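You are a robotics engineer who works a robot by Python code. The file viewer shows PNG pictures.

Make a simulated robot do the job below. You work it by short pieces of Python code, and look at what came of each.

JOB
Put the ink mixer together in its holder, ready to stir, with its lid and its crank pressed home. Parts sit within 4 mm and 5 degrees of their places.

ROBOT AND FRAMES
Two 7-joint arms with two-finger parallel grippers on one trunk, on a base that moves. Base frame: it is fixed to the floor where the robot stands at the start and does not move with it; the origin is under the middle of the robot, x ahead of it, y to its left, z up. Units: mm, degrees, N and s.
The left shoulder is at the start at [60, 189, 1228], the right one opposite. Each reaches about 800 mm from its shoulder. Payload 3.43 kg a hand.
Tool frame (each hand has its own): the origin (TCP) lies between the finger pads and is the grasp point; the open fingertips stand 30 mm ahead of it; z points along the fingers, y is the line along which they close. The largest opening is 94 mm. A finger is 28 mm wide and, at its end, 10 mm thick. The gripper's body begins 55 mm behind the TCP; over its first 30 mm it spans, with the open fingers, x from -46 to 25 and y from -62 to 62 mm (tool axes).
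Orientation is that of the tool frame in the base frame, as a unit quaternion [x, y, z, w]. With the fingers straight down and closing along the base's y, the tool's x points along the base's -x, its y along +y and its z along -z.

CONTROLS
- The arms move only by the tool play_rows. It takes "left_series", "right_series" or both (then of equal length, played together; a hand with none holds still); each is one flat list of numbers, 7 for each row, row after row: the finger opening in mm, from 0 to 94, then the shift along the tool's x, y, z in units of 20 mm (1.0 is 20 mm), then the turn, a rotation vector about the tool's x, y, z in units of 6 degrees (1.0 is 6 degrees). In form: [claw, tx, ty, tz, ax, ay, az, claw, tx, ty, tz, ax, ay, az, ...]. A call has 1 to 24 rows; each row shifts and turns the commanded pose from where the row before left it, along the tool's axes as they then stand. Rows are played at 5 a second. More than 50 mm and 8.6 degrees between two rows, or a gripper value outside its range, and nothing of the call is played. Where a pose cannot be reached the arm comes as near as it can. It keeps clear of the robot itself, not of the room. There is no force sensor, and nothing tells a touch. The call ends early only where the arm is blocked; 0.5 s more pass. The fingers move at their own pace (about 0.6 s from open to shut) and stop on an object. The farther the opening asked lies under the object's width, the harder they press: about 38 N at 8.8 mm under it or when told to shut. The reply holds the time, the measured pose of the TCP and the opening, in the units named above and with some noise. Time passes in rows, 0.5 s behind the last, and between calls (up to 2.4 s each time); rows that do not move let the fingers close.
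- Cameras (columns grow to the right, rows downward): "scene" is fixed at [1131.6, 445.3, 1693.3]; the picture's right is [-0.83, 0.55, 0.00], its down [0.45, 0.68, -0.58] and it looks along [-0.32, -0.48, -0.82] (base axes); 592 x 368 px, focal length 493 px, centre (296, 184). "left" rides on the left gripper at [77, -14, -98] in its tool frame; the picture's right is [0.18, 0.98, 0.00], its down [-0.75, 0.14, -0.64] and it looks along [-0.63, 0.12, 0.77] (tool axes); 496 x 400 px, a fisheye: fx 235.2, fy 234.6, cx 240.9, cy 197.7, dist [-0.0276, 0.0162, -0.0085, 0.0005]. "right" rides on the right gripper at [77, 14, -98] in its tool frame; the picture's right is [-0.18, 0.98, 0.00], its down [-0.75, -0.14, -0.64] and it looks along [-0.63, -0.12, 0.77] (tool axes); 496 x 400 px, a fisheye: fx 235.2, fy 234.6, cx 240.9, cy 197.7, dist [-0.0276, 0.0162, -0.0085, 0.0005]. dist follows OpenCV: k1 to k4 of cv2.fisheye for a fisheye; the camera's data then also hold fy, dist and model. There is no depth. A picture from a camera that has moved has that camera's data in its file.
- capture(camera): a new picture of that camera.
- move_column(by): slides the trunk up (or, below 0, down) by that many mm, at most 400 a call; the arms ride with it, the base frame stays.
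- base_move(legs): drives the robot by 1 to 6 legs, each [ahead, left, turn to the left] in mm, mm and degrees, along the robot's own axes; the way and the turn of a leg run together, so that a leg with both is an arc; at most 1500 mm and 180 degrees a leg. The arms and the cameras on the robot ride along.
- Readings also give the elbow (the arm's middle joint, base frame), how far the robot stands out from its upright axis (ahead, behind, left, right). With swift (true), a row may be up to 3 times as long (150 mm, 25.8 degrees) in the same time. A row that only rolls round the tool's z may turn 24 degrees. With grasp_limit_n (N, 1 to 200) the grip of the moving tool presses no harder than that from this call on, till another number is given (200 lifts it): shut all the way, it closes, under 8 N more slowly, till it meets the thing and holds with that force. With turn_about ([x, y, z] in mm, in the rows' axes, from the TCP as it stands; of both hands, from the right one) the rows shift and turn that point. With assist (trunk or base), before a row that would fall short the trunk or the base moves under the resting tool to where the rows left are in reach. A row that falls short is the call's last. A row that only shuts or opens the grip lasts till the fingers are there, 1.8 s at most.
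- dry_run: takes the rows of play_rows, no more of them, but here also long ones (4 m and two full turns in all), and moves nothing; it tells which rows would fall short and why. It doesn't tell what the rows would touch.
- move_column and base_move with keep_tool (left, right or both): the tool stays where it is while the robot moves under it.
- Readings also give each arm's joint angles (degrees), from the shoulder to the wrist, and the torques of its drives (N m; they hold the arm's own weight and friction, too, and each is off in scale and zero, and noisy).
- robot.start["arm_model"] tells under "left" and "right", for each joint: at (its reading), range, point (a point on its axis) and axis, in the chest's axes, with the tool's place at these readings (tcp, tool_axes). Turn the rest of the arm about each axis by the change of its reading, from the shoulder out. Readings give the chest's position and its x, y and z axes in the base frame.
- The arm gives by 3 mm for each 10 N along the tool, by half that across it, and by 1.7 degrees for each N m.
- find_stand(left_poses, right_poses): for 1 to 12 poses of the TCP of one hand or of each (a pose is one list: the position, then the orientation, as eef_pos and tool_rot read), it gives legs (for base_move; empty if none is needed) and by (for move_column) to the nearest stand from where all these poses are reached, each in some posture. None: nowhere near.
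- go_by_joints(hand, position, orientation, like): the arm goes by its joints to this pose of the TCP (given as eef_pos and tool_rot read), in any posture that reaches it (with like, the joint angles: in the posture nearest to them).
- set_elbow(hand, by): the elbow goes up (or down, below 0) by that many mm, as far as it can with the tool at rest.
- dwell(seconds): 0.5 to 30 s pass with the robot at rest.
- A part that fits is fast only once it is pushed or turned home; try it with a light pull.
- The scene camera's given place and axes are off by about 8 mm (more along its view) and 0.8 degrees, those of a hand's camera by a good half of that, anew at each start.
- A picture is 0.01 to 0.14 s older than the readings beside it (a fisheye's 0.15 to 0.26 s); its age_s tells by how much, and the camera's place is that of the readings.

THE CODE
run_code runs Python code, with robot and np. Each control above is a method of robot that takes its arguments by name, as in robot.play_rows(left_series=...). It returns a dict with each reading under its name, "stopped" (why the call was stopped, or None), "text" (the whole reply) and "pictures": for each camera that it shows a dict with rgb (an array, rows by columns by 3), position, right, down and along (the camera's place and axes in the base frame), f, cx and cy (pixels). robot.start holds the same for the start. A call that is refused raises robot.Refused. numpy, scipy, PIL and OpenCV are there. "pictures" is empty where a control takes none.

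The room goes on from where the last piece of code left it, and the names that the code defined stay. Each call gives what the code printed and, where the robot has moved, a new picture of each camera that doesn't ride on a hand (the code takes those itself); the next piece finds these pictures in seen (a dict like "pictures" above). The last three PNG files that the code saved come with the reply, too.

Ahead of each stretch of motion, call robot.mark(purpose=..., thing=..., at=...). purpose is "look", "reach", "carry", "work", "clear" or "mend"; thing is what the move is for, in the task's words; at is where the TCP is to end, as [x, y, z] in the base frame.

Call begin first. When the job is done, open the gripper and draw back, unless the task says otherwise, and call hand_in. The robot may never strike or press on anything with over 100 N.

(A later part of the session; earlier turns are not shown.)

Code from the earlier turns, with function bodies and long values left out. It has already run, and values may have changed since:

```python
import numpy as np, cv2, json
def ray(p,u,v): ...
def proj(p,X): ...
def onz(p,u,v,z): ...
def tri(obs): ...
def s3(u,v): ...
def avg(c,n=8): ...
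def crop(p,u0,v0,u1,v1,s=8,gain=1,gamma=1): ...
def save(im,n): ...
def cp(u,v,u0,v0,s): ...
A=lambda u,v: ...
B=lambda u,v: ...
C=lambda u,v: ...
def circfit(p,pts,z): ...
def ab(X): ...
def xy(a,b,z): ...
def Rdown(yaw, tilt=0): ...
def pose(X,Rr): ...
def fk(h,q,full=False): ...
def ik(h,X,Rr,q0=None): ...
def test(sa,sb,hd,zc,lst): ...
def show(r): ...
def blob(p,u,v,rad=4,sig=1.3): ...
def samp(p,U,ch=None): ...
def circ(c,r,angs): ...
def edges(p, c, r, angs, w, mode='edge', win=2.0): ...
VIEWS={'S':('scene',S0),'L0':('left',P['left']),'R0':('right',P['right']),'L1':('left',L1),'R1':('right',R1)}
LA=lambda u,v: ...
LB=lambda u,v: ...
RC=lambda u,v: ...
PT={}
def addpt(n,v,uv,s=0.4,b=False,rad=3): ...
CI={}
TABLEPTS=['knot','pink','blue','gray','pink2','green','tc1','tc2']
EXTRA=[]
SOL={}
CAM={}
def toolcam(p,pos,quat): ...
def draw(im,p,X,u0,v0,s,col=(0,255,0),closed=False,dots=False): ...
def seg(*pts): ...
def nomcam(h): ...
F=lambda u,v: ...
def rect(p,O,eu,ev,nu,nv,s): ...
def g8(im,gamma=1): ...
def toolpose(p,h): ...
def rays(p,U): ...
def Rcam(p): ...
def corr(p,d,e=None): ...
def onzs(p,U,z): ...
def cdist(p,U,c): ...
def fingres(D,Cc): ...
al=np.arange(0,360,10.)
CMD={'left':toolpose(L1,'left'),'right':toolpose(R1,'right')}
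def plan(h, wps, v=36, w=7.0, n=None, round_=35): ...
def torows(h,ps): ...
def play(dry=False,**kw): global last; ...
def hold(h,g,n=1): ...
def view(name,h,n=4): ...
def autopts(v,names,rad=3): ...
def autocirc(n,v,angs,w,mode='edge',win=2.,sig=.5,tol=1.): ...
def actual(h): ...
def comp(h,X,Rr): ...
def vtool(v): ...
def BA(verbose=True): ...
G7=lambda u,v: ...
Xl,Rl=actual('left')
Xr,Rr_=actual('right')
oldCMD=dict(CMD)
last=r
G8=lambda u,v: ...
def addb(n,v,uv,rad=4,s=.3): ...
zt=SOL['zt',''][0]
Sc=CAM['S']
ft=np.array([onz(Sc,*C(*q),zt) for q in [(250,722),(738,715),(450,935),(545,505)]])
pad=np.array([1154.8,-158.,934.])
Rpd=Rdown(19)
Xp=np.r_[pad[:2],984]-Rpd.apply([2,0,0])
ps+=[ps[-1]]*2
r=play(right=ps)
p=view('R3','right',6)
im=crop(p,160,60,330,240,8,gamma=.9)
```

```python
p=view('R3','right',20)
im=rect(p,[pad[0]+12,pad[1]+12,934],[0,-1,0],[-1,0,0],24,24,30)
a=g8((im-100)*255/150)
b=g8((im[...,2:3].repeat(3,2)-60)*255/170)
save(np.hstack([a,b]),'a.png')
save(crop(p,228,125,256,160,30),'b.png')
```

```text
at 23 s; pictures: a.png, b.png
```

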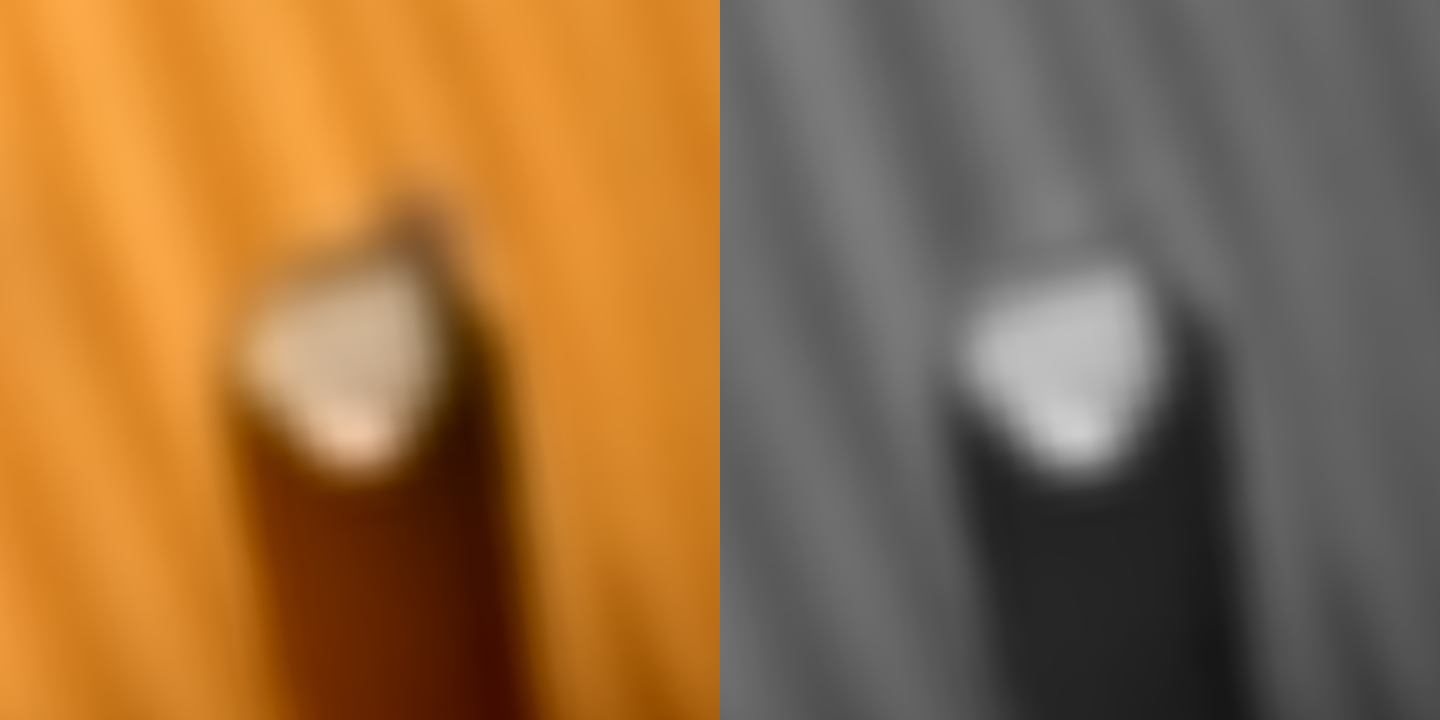

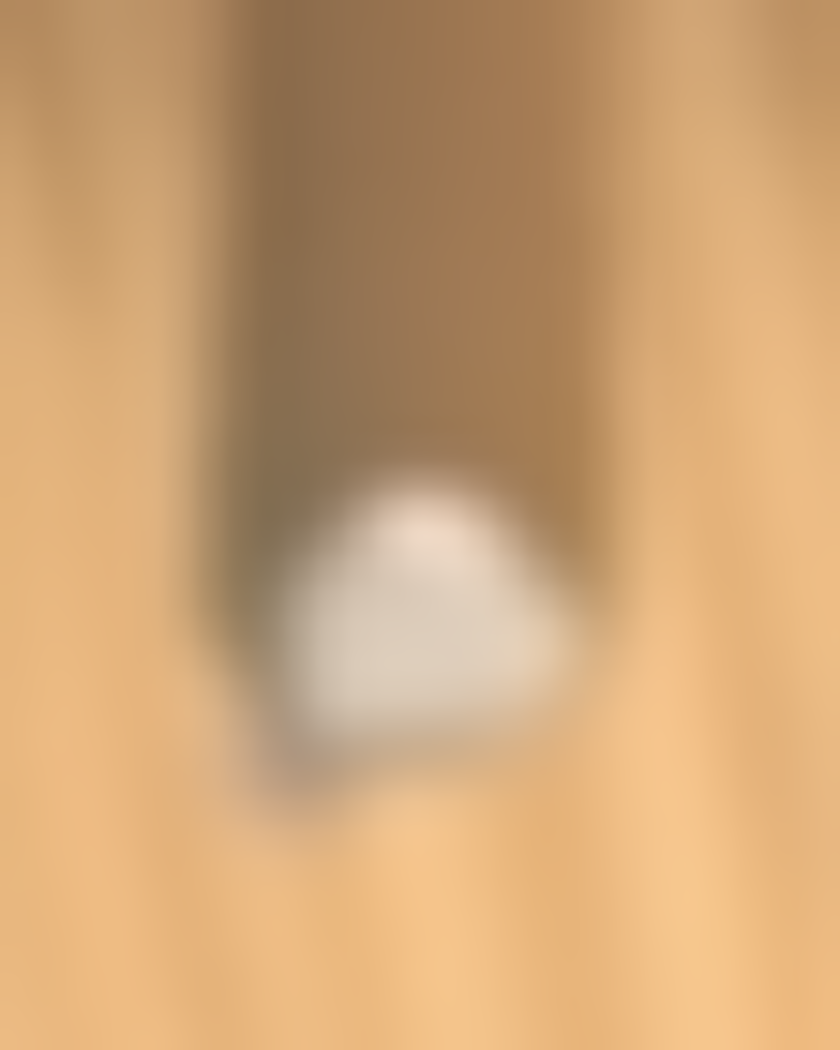

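```python
addb('g2','R3',s3(816,72),5); addpt('ptop','R3',cp(655,690,160,60,8),.6); addpt('ptop','S',C(205,212),.5)
for n,a,b in(('f1',(815,112),(738,715)),('f2',(472,128),(545,505))): pass
BA(['ptop','right','R3'])
Xg,Rg=comp('right',np.r_[1154.8,-157.9,928]-Rpd.apply([2,0,0]),Rpd); Xg=Xg+[-1,-.3,-1]
ps=plan('right',[(Xg+[0,0,35],Rg,30),(Xg,Rg,20)],v=24,round_=8); ps+=[(Xg,Rg,12),(Xg,Rg,1),(Xg,Rg,1),(Xg,Rg,1)]
r=play(right=ps)
p=view('R4','right',6); im=crop(p,160,60,330,240,8,gamma=.9)
draw(im,p,seg(pad,np.r_[pad[:2],zt]),160,60,8,dots=True); draw(im,p,ft,160,60,8,(255,0,0),dots=True)
save(im,'a.png')
```

```text
('cam', 'right') [-0.6   3.2   3.09 -0.45  0.14 -0.45] [0.45 1.21 1.43 0.15 0.13 0.1 ]
('view', 'R3') [ 0.35  0.31 -0.15  0.03 -0.06 -0.  ] [0.64 0.61 0.68 0.11 0.11 0.12]
('pt', 'ptop') [1154.64 -157.28  936.34] [1.18 0.8  2.22]
bad [('green/L4', 2.6), ('s1/L2', 3.0), ('hub/L3', 2.4)]
8 rows; stopped None t 25.7
right cmd [1158.58 -157.73  929.6 ] cam-err [-2.03  0.39 -0.15] [0.13 0.21 0.28] read-err [-2.18 -0.67 -1.2 ] w 8.8 
  q [7.6, 65.5, 8.9, 61.1, 0.3, 44.7, -7.9] tq [-0.08, -17.4, -11.23, -4.15, 0.0, 0.06, -0.01]
at 26 s; pictures: scene, a.png
```

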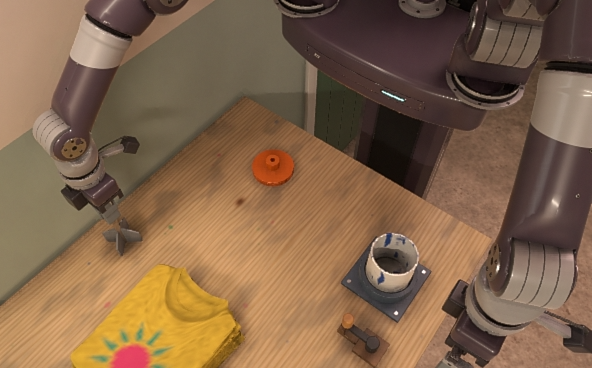

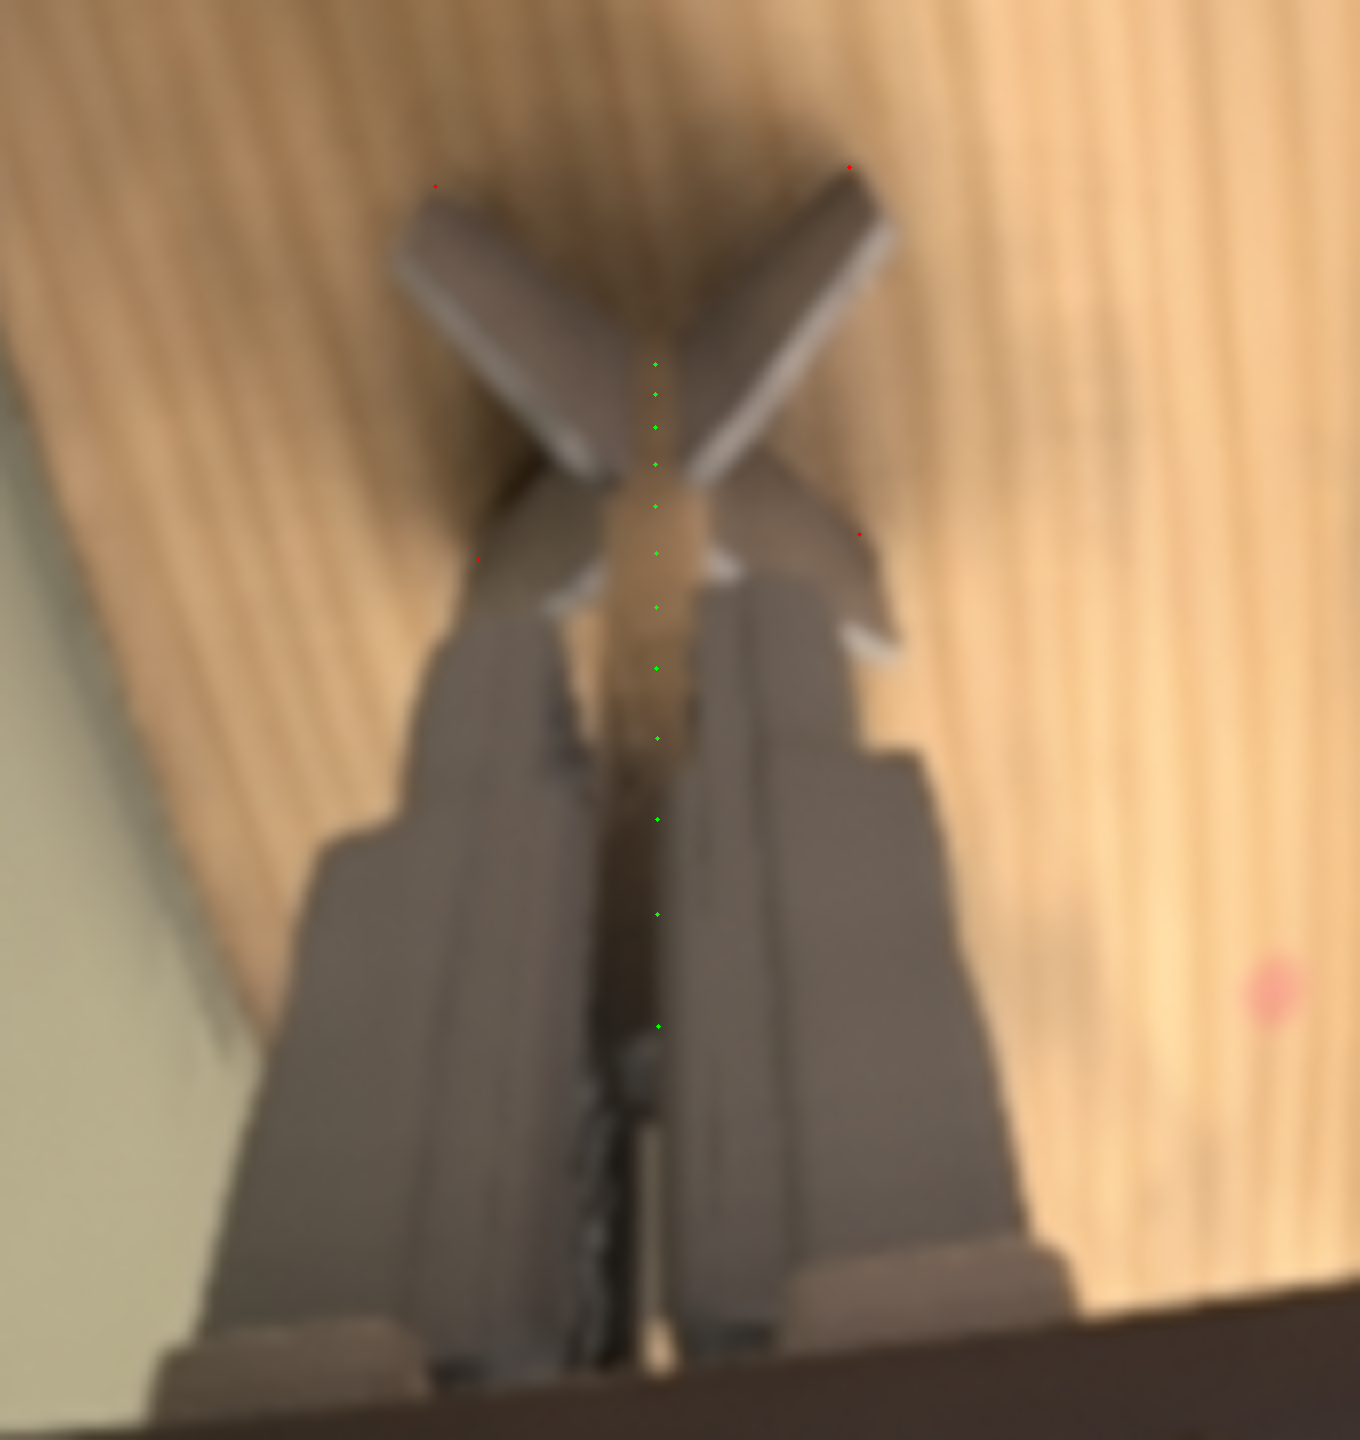

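```python
X4,R4=vtool('R4'); pad_t=R4.inv().apply(np.array([1154.8,-157.8,zt])-X4); print(pad_t)
Hc=SOL['ci','hout'].copy(); Rph=Rdown(50)
Xh=np.array([Hc[0],Hc[1],914])-Rph.apply(pad_t); X0,R0=CMD['right']
ps=plan('right',[(X0+[-4,0,60],R0,None),(X0+[-130,90,128],Rdown(28),None),(Xh+[30,-28,14],Rph,None),(Xh,Rph,None)],v=38,round_=50); ps+=[ps[-1]]*2
r=play(dry=True,right=ps)
if 'every row' in r['text']:
    robot.mark(purpose='carry',thing='mixer paddle',at=[float(Xh[0]),float(Xh[1]),941.])
    r=play(right=ps)
    p=view('R5','right',6); im=crop(p,140,20,350,200,7,gamma=.9)
    X5,R5=vtool('R5'); b=X5+R5.apply(pad_t); print(b,Hc)
    draw(im,p,seg(b,b+[0,0,137]),140,20,7,dots=True); draw(im,p,X5+R5.apply(R4.inv().apply(ft-X4)),140,20,7,(255,0,0),dots=True)
    draw(im,p,circ([Hc[0],Hc[1],900.7],41.4,np.arange(0,360,6.)),140,20,7,dots=True)
    draw(im,p,np.array([SOL['pt',n] for n in('s1','s2','s3','s4','green','gray')]),140,20,7,(255,0,0),dots=True)
    save(im,'a.png')
```

```text
[  1.46  -0.31 132.29]
20 rows: every row is in reach
20 rows; stopped None t 29.8
right cmd [ 757.16  199.54 1046.29] cam-err [-4.37 -2.79 -2.07] [ 0.06  0.22 -0.02] read-err [-2.66 -4.04 -2.99] w 8.8 
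  q [-57.5, 40.4, 13.5, 80.3, 0.4, 45.7, 26.3] tq [-0.11, -15.13, -10.77, -4.4, 0.03, 0.07, -0.02]
[751.59 195.56 911.94] [756.46 198.22 833.18  54.98]
at 30 s; pictures: scene, a.png
```

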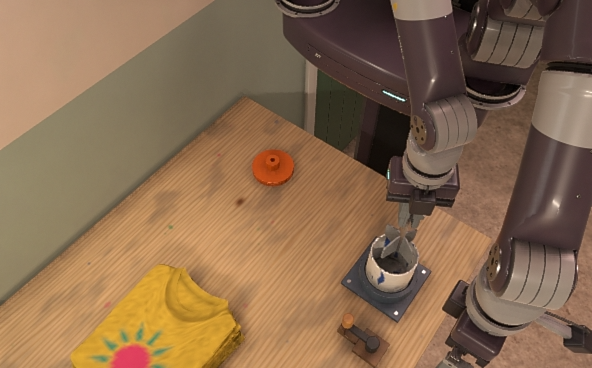

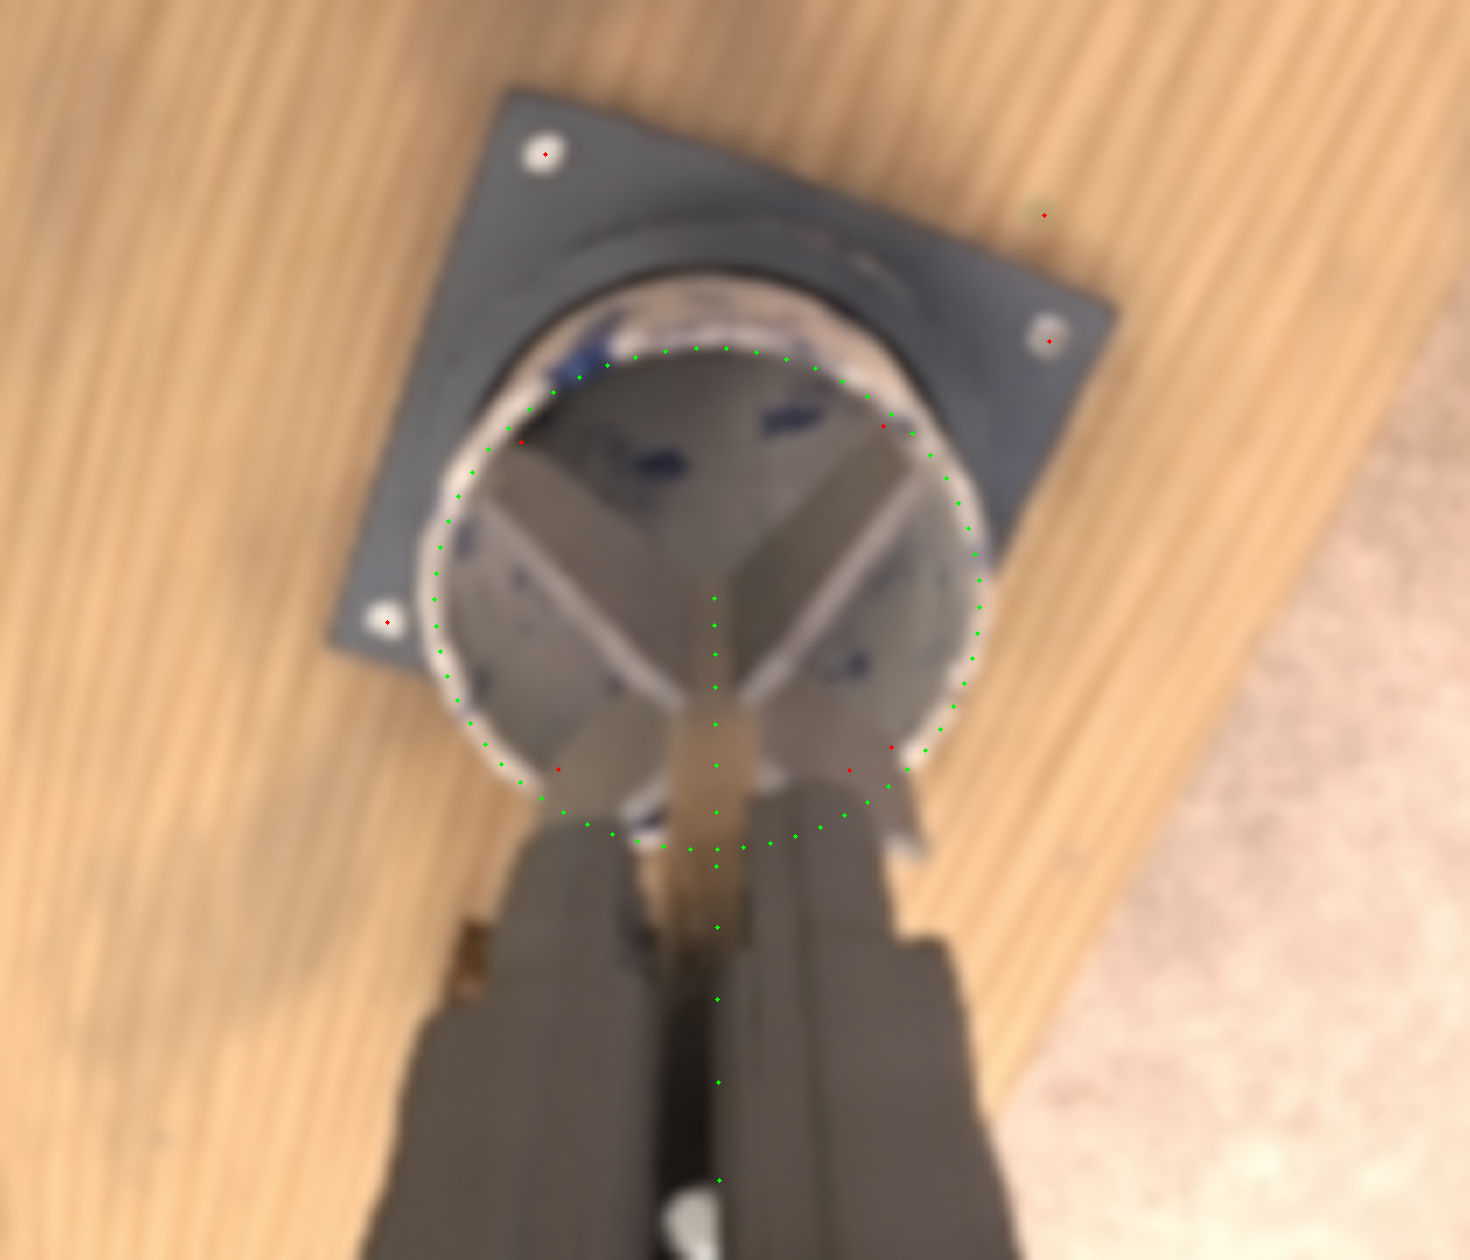

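```python
VIEWS['S2']=('scene',seen['scene']); 
autopts('R5',['s1','s2','s4','green'],4)
CI['rim2']={}; SOL['ci','rim2']=np.array([Hc[0]-.5,Hc[1]-.5,900.7,41.4])
autocirc('rim2','R5',np.r_[np.arange(100,360,8)],[1,1,1],'ridge',2.5)
autocirc('rim2','L7',al,[1,1,1],'ridge',2.5)
EXTRA.append(lambda D,Cc:np.array([(D['ci','rim2'][3]-D['ci','rim'][3])/.2,(D['ci','rim2'][2]-D['ci','rim'][2]-8.2)/.7]))
VIEWS.pop('S2')
BA(['rim2','hout','right','R5','fing',''])
X4,R4=vtool('R4'); X5,R5=vtool('R5'); b=X5+R5.apply(pad_t); c2=SOL['ci','rim2']; print(b,c2[:2]-b[:2])
```

```text
s1 [-0.31 -0.2 ]
s2 [-0.32 -1.39]
s4 [-0.37 -0.39]
green [-0.45  1.5 ]
rim2 R5 28 0.36 [-0.5  -0.53 -0.14  0.52]
rim2 L7 33 0.3 [ 0.24 -0.11  0.23  0.18]
('cam', 'right') [-0.61  3.73  3.56 -0.38  0.17 -0.44] [0.44 1.13 1.4  0.14 0.12 0.09]
('view', 'R5') [ 0.41  0.17 -0.08  0.02  0.02 -0.  ] [0.54 0.61 0.57 0.1  0.1  0.11]
('ci', 'hout') [756.7  197.99 833.39  54.92] [0.68 0.5  1.68 0.15]
('ci', 'fing') [ 1.54 13.31 47.71 29.93] [1.03 0.2  0.59 0.68]
('ci', 'rim2') [755.71 197.53 901.61  41.6 ] [0.62 0.44 1.69 0.13]
('zt', '') [797.73] [1.7]
bad [('green/L4', 3.5), ('green/R5', 5.6), ('s1/L2', 3.0), ('s2/L1', 2.4), ('s2/L3', 2.7), ('s2/R5', 2.8), ('hub/L3', 2.3)]
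[751.93 195.8  911.85] [3.77 1.73]
at 30 s; pictures: none, as the robot has not moved
```

```python
PT['green'].pop('R5'); PT['green'].pop('L4')
X0,R0=CMD['right']; d=np.r_[c2[:2]-b[:2],0]
ps=[(X0+d*.8+[0,0,-2],R0,1),(X0+d+[0,0,-10],R0,1)]+[(X0+d+[0,0,z],R0,1) for z in(-26,-48,-70,-85,-91,-91)]
r=play(right=ps)
p=view('R6','right',6); im=crop(p,120,20,370,230,6,gamma=.8)
X5,R5=vtool('R6'); b=X5+R5.apply(pad_t); print(b,c2)
draw(im,p,seg(b,b+[0,0,137]),120,20,6,dots=True)
draw(im,p,circ(c2,c2[3],np.arange(0,360,6.)),120,20,6,dots=True)
draw(im,p,np.array([SOL['pt',n] for n in('s1','s2','s3','s4','green','gray')]),120,20,6,(255,0,0),dots=True)
save(im,'a.png')
```

```text
8 rows; stopped None t 31.7
right cmd [760.93 201.26 955.29] cam-err [-4.45 -0.46 -2.17] [0.07 0.32 0.01] read-err [-3.03 -0.86 -2.09] w 8.8 
  q [-57.2, 51.3, 16.7, 74.9, 0.5, 37.1, 25.9] tq [-0.19, -16.66, -10.18, -3.79, -0.06, -0.07, 0.01]
[755.03 199.65 820.84] [755.71 197.53 901.61  41.6 ]
at 32 s; pictures: scene, a.png
```

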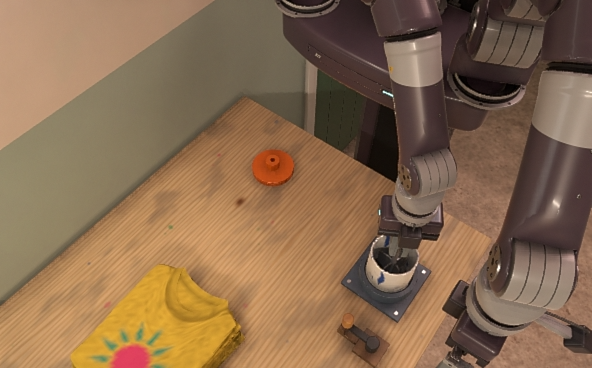

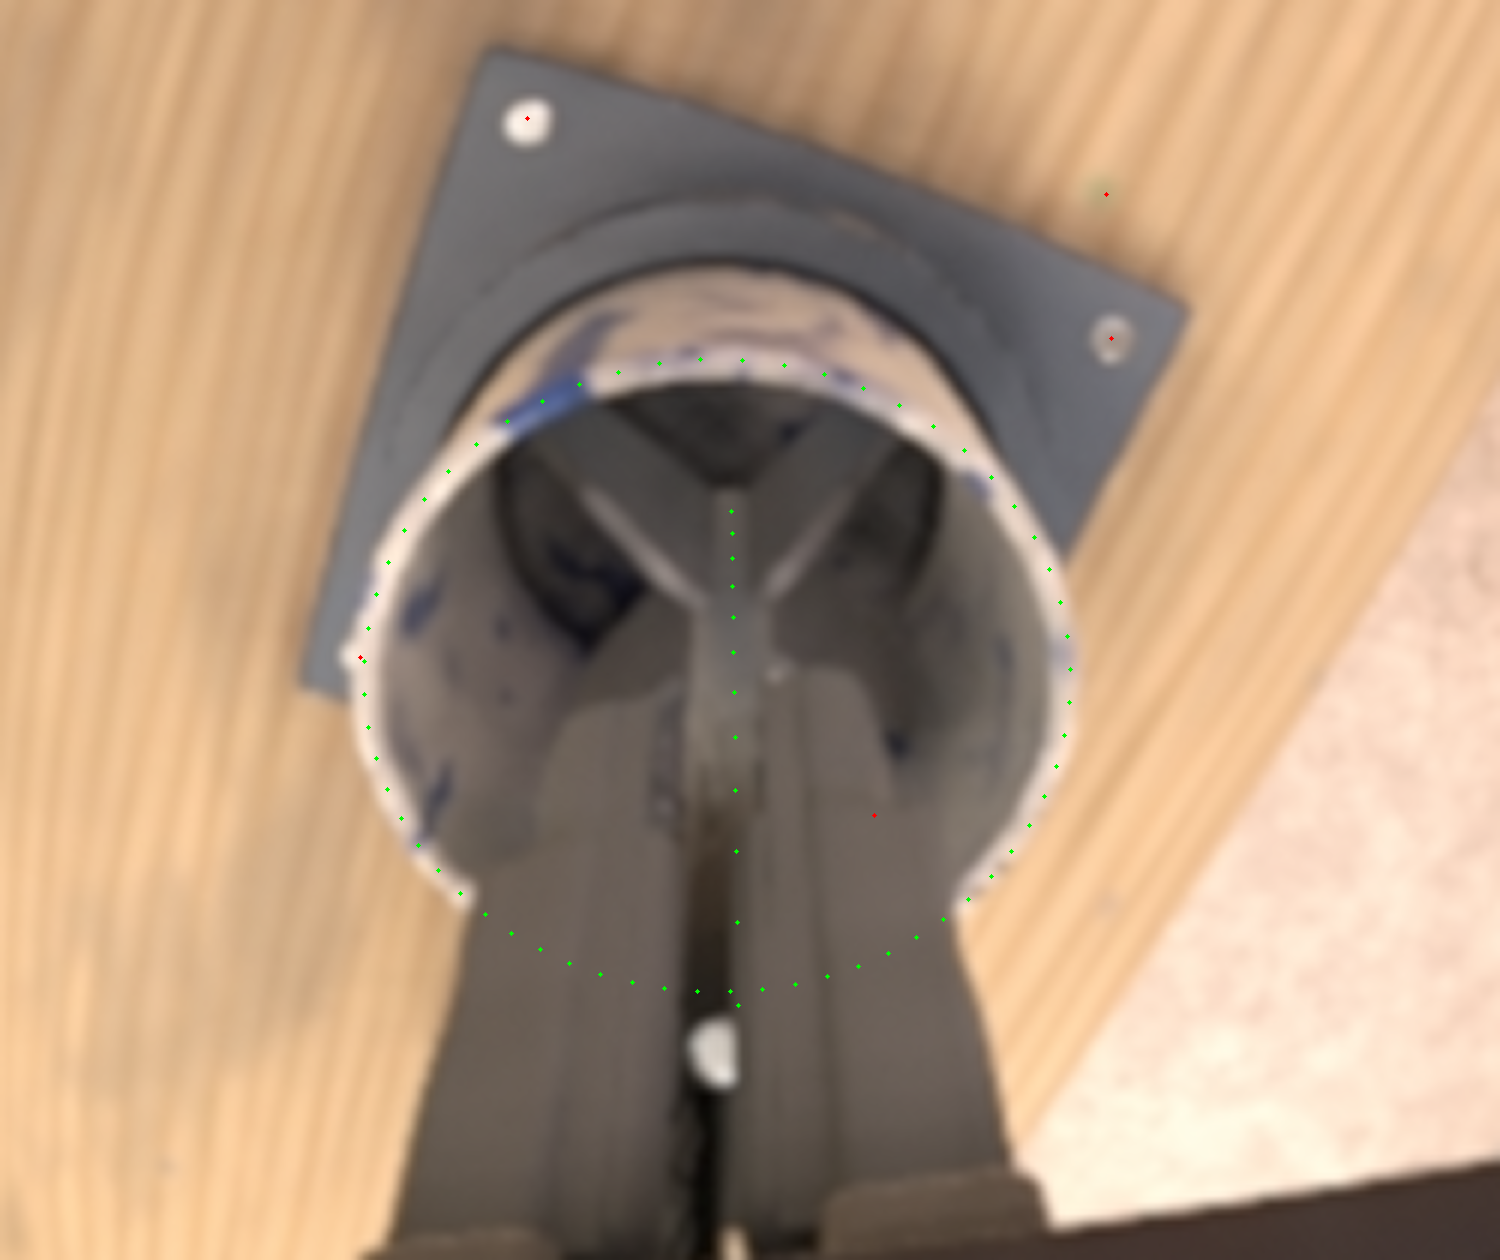

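```python
X0,R0=CMD['right']; d=np.r_[.6,-1.9,0]
ps=[(X0+d+[0,0,z],R0,1) for z in(-3,-9,-13,-13)]
r=play(right=ps)
p=view('R7','right',6); im=crop(p,120,20,370,230,6,gamma=.8)
X5,R5=vtool('R7'); b=X5+R5.apply(pad_t); print(b,c2)
draw(im,p,seg(b,b+[0,0,137]),120,20,6,dots=True)
draw(im,p,circ(c2,c2[3],np.arange(0,360,6.)),120,20,6,dots=True)
save(im,'a.png')
```

```text
4 rows; stopped None t 33.4
right cmd [761.53 199.36 942.29] cam-err [-4.14 -0.57 -0.65] [0.11 0.25 0.02] read-err [-2.03 -2.16 -2.19] w 8.8 
  q [-56.9, 52.5, 17.3, 74.6, 0.5, 35.5, 25.6] tq [0.06, -16.32, -10.48, -3.97, 0.0, 0.09, -0.04]
[756.12 197.74 809.35] [755.71 197.53 901.61  41.6 ]
at 33 s; pictures: scene, a.png
```

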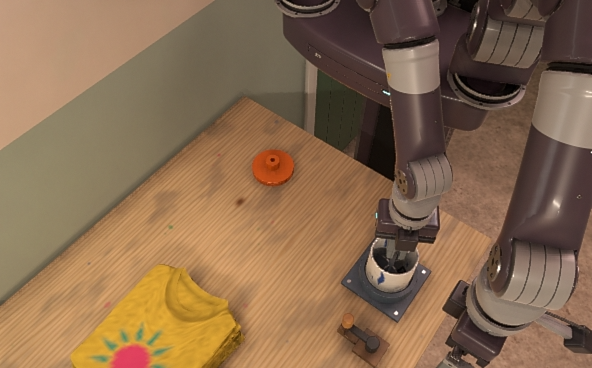

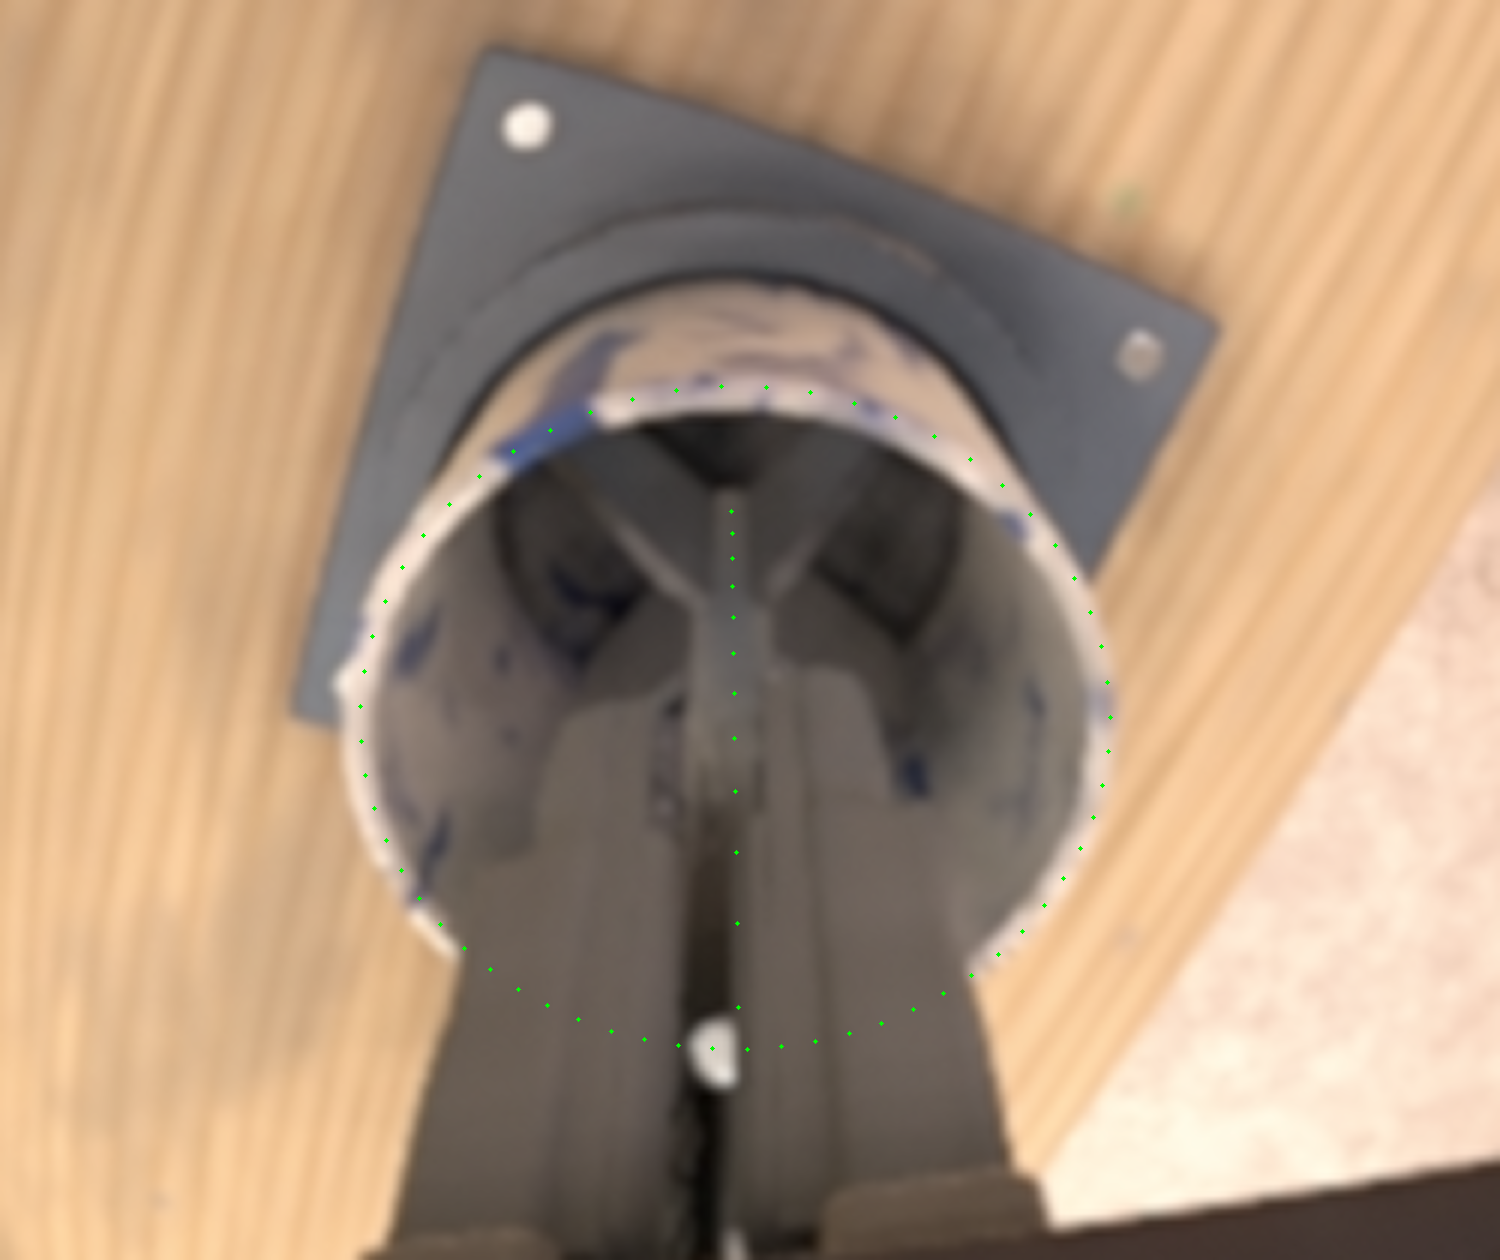

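```python
X0,R0=CMD['right']
r=play(right=[(X0+[0,0,-2.3],R0,1),(X0+[0,0,-2.3],R0,1)])
robot.mark(purpose='clear',thing='mixer paddle',at=[757.,198.,1000.])
r=play(right=hold('right',20)+hold('right',50,2))
p=view('R8','right',8); im=crop(p,120,20,370,230,6,gamma=.8)
draw(im,p,seg([*c2[:2],809],[*c2[:2],949]),120,20,6,dots=True)
draw(im,p,circ(c2,c2[3],np.arange(0,360,6.)),120,20,6,dots=True)
save(im,'a.png')
```

```text
2 rows; stopped None t 33.9
right cmd [761.53 199.36 939.99] cam-err [-4.22 -0.67  0.35] [ 0.11  0.34 -0.07] read-err [-2.93 -2.16  0.71] w 8.8 
  q [-57.0, 52.5, 17.4, 74.6, 0.4, 35.4, 25.8] tq [-0.63, -14.5, -9.93, -3.53, -0.04, 0.18, 0.02]
3 rows; stopped None t 35.1
right cmd [761.53 199.36 939.99] cam-err [-4.47 -0.39 -0.69] [0.09 0.08 0.04] read-err [-3.33 -0.86 -0.99] w 49.6 
  q [-57.0, 52.6, 17.4, 74.5, 0.2, 35.3, 25.9] tq [0.07, -16.41, -10.02, -3.14, 0.0, 0.02, -0.01]
at 35 s; pictures: scene, a.png
```

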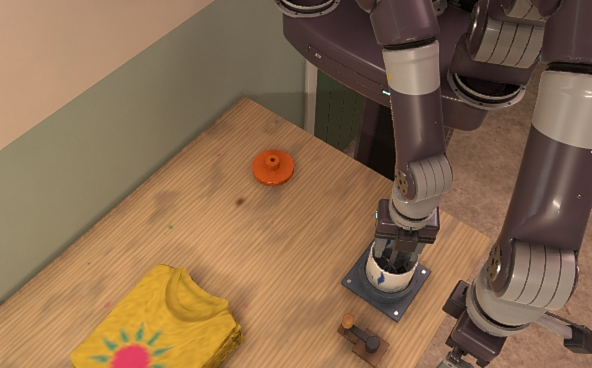

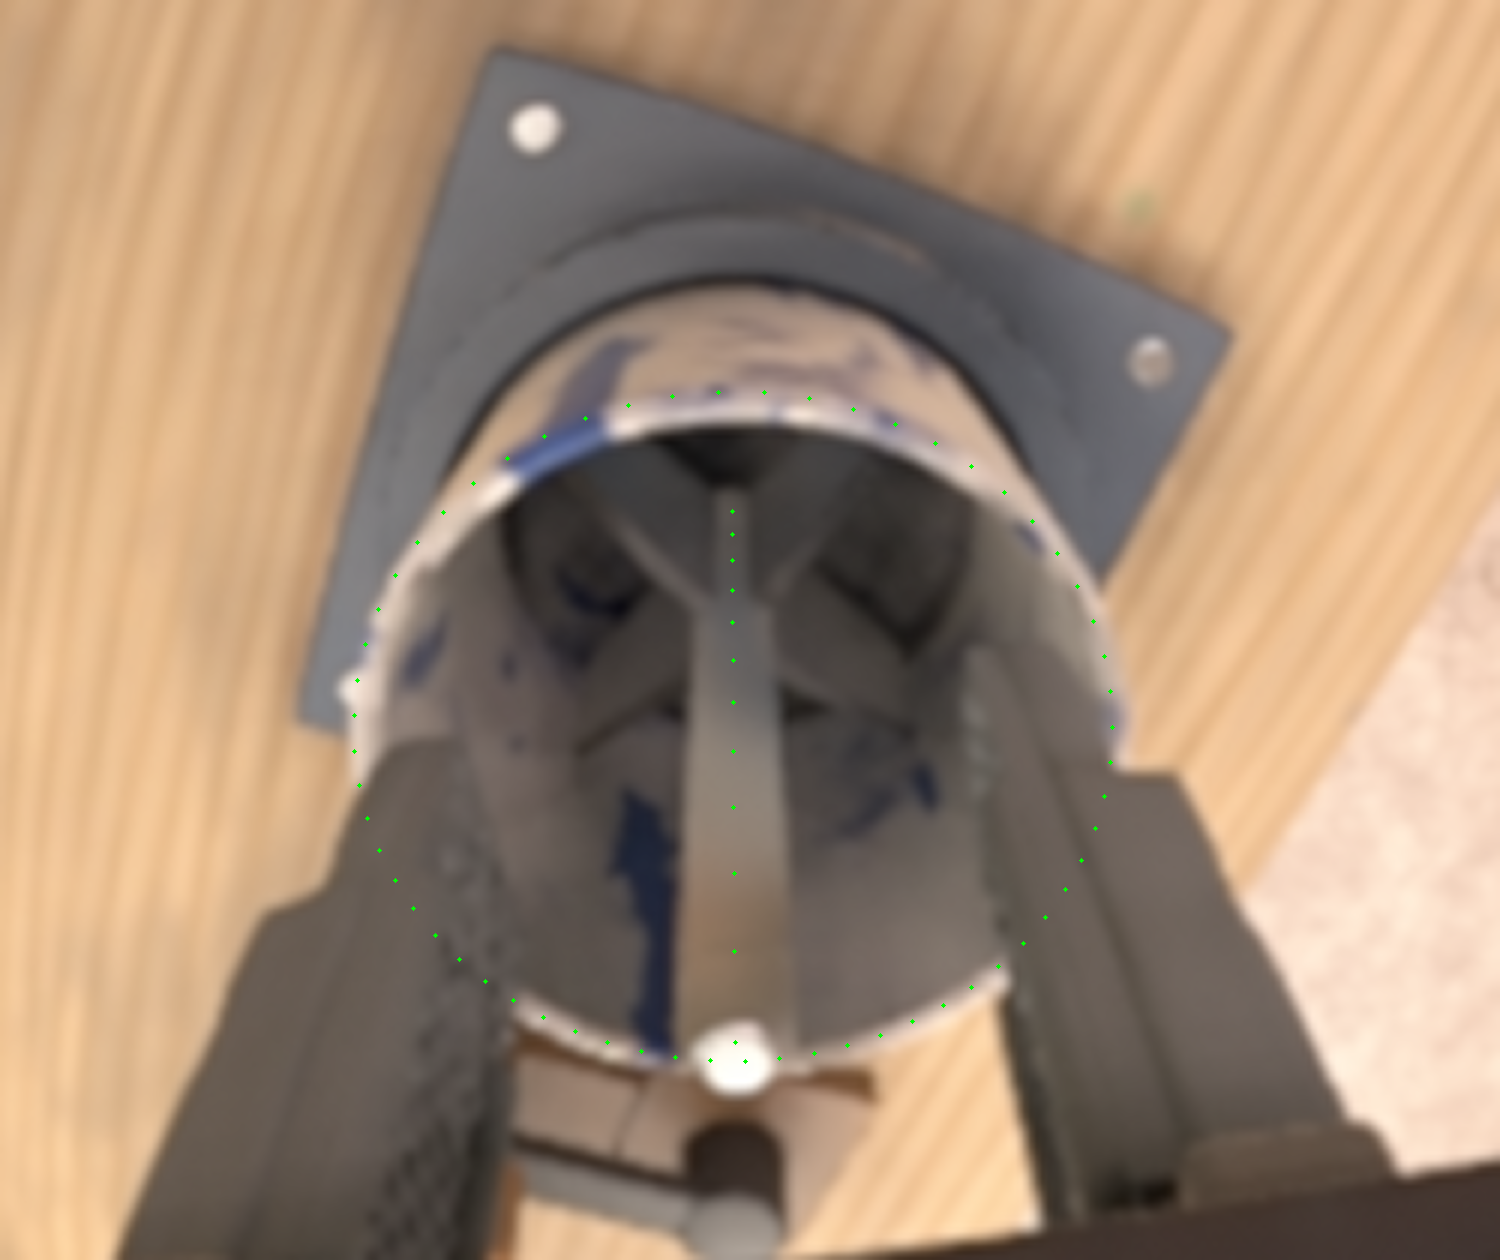

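```python
G6=lambda u,v:cp(u,v,120,20,6)
for v,a,b_,g in(('R6',(527,122),(1112,339),(1104,193)),('R7',(527,126),(1140,355),(1126,201)),('R8',(535,128),(1151,362),(1139,207))):
    addpt('s1',v,G6(*a),.4); addpt('s2',v,G6(*b_),.4); addpt('green',v,G6(*g),.7)
autocirc('rim2','R6',np.r_[np.arange(105,360,8)],[1,1,1],'ridge',4)
autocirc('rim2','R7',np.r_[np.arange(105,360,8)],[1,1,1],'ridge',4)
autocirc('rim2','R8',np.r_[np.arange(170,290,8),np.arange(24,80,8)],[1,1,1],'ridge',4)
addpt('hub','R8',G6(735,1232),1.2)
BA(['rim2','hout','right','R6','R7','R8','fing','','hole','lid'])
lid=SOL['pt','hole'].copy(); X0,R0=CMD['right']; Rl=Rdown(50)
Xl=np.r_[lid[:2],884]-Rl.apply([2,0,0])+[3,1,1]
ps=plan('right',[(X0+[0,0,85],R0,50),(np.r_[Xl[:2]+[-8,70],975],Rl,54),(Xl,Rl,54)],v=40,round_=40); ps+=[ps[-1]]*2
r=play(dry=True,right=ps)
if 'every row' in r['text']:
    robot.mark(purpose='reach',thing='mixer lid',at=[float(Xl[0]),float(Xl[1]),844.])
    r=play(right=ps)
    p=view('R9','right',6); im=crop(p,130,50,360,230,6,gamma=.9)
    c=SOL['ci','lid']; draw(im,p,circ(c,c[3],np.arange(0,360,6.)),130,50,6,dots=True); draw(im,p,circ(lid,15,al),130,50,6,dots=True); draw(im,p,circ(lid,5.3,al[::3]),130,50,6,dots=True)
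    save(im,'a.png'); S3=avg('scene',10); save(crop(S3,360,205,425,300,12),'b.png'); save(crop(view('L9','left'),90,100,260,260,7),'c.png')
```

```text
rim2 R6 23 0.38 [ 0.48  0.3   0.27 -0.  ]
rim2 R7 21 0.43 [1.14 0.37 0.69 0.35]
rim2 R8 15 0.31 [ 0.35  1.59  0.65 -0.16]
('cam', 'right') [-0.77  3.14  3.23 -0.5   0.19 -0.34] [0.41 1.05 1.36 0.13 0.12 0.09]
('view', 'R6') [-0.03  0.14 -0.05 -0.01  0.02 -0.  ] [0.4  0.43 0.43 0.1  0.1  0.11]
('view', 'R7') [-0.33  0.34 -1.02  0.04  0.07 -0.03] [0.39 0.43 0.43 0.1  0.1  0.11]
('view', 'R8') [-0.23 -1.21  0.39 -0.01 -0.01 -0.05] [0.4  0.45 0.43 0.1  0.1  0.11]
('pt', 'hole') [ 802.91 -149.61  834.02] [0.71 0.52 1.73]
('ci', 'lid') [ 802.87 -149.74  813.14   47.19] [0.71 0.51 1.77 0.18]
('ci', 'hout') [756.56 198.25 833.79  54.96] [0.57 0.45 1.64 0.14]
('ci', 'fing') [ 1.89 13.33 47.75 29.92] [0.91 0.2  0.58 0.68]
('ci', 'rim2') [755.95 197.84 901.99  41.61] [0.51 0.37 1.62 0.13]
('zt', '') [798.04] [1.66]
bad [('s1/L2', 3.3), ('s2/L1', 2.5), ('s2/L3', 2.6), ('hub/L3', 2.6)]
15 rows: right hand would fall short: row 10, 11, 12, 13 (row 10: the arm would meet the robot's body; short by 14.0 mm and 0.0 degrees; another posture of the arm reaches the last pose; with assist the robot looks for a place from which the rows are in reach)
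at 35 s; pictures: scene
```

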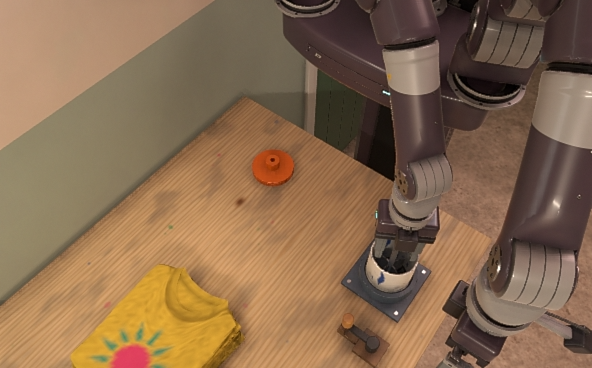

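```python
for yaw in(50,70):
    Rl=Rdown(yaw); Xl=np.r_[lid[:2],884]-Rl.apply([2,0,0])+[3,1,1]
    ps=plan('right',[(X0+[0,0,85],R0,50),(xy(185,400,945),Rl,54),(Xl+[5,5,20],Rl,54),(Xl,Rl,54)],v=40,round_=45); ps+=[ps[-1]]*2
    r=play(dry=True,right=ps)
    print([tuple(ab(q[0]).round()) for q in ps[:8]])
```

```text
15 rows: every row is in reach
[(np.float64(211.0), np.float64(130.0), np.float64(960.0)), (np.float64(211.0), np.float64(132.0), np.float64(998.0)), (np.float64(208.0), np.float64(163.0), np.float64(1014.0)), (np.float64(204.0), np.float64(201.0), np.float64(1004.0)), (np.float64(200.0), np.float64(238.0), np.float64(993.0)), (np.float64(197.0), np.float64(275.0), np.float64(982.0)), (np.float64(193.0), np.float64(313.0), np.float64(971.0)), (np.float64(190.0), np.float64(350.0), np.float64(960.0))]
15 rows: every row is in reach
[(np.float64(211.0), np.float64(130.0), np.float64(960.0)), (np.float64(211.0), np.float64(132.0), np.float64(998.0)), (np.float64(208.0), np.float64(163.0), np.float64(1014.0)), (np.float64(204.0), np.float64(201.0), np.float64(1004.0)), (np.float64(200.0), np.float64(238.0), np.float64(993.0)), (np.float64(197.0), np.float64(275.0), np.float64(982.0)), (np.float64(193.0), np.float64(313.0), np.float64(971.0)), (np.float64(190.0), np.float64(350.0), np.float64(960.0))]
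at 35 s; pictures: scene
```

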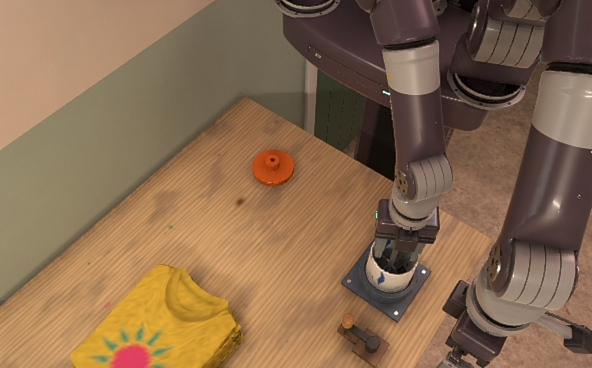

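```python
Rl=Rdown(55); Xl=np.r_[lid[:2],884]-Rl.apply([2,0,0])+[3,1,1]
ps=plan('right',[(X0+[0,0,88],R0,50),(xy(185,400,945),Rl,54),(Xl+[5,5,20],Rl,54),(Xl,Rl,54)],v=40,round_=45); ps+=[ps[-1]]*2
robot.mark(purpose='reach',thing='mixer lid',at=[float(Xl[0]),float(Xl[1]),844.])
r=play(right=ps)
p=view('R9','right',6); im=crop(p,130,50,360,230,6,gamma=.9)
c=SOL['ci','lid']; draw(im,p,circ(c,c[3],np.arange(0,360,6.)),130,50,6,dots=True); draw(im,p,circ(lid,15,al),130,50,6,dots=True); draw(im,p,circ(lid,5.3,al[::3]),130,50,6,dots=True)
save(im,'a.png'); S3=avg('scene',10); save(crop(S3,360,205,425,300,12),'b.png'); save(crop(view('L9','left'),90,100,260,260,7),'c.png')
```

```text
15 rows; stopped None t 38.8
right cmd [ 807.05 -146.97  885.  ] cam-err [-1.22 -0.39 -0.75] [0.19 0.13 0.06] read-err [-1.15 -1.23 -0.2 ] w 53.6 
  q [-16.5, 32.3, 47.4, 118.4, -0.6, -18.1, -19.0] tq [-0.06, -8.89, -5.62, 0.35, -0.01, 0.11, 0.0]
at 39 s; pictures: scene, a.png, b.png, c.png
```

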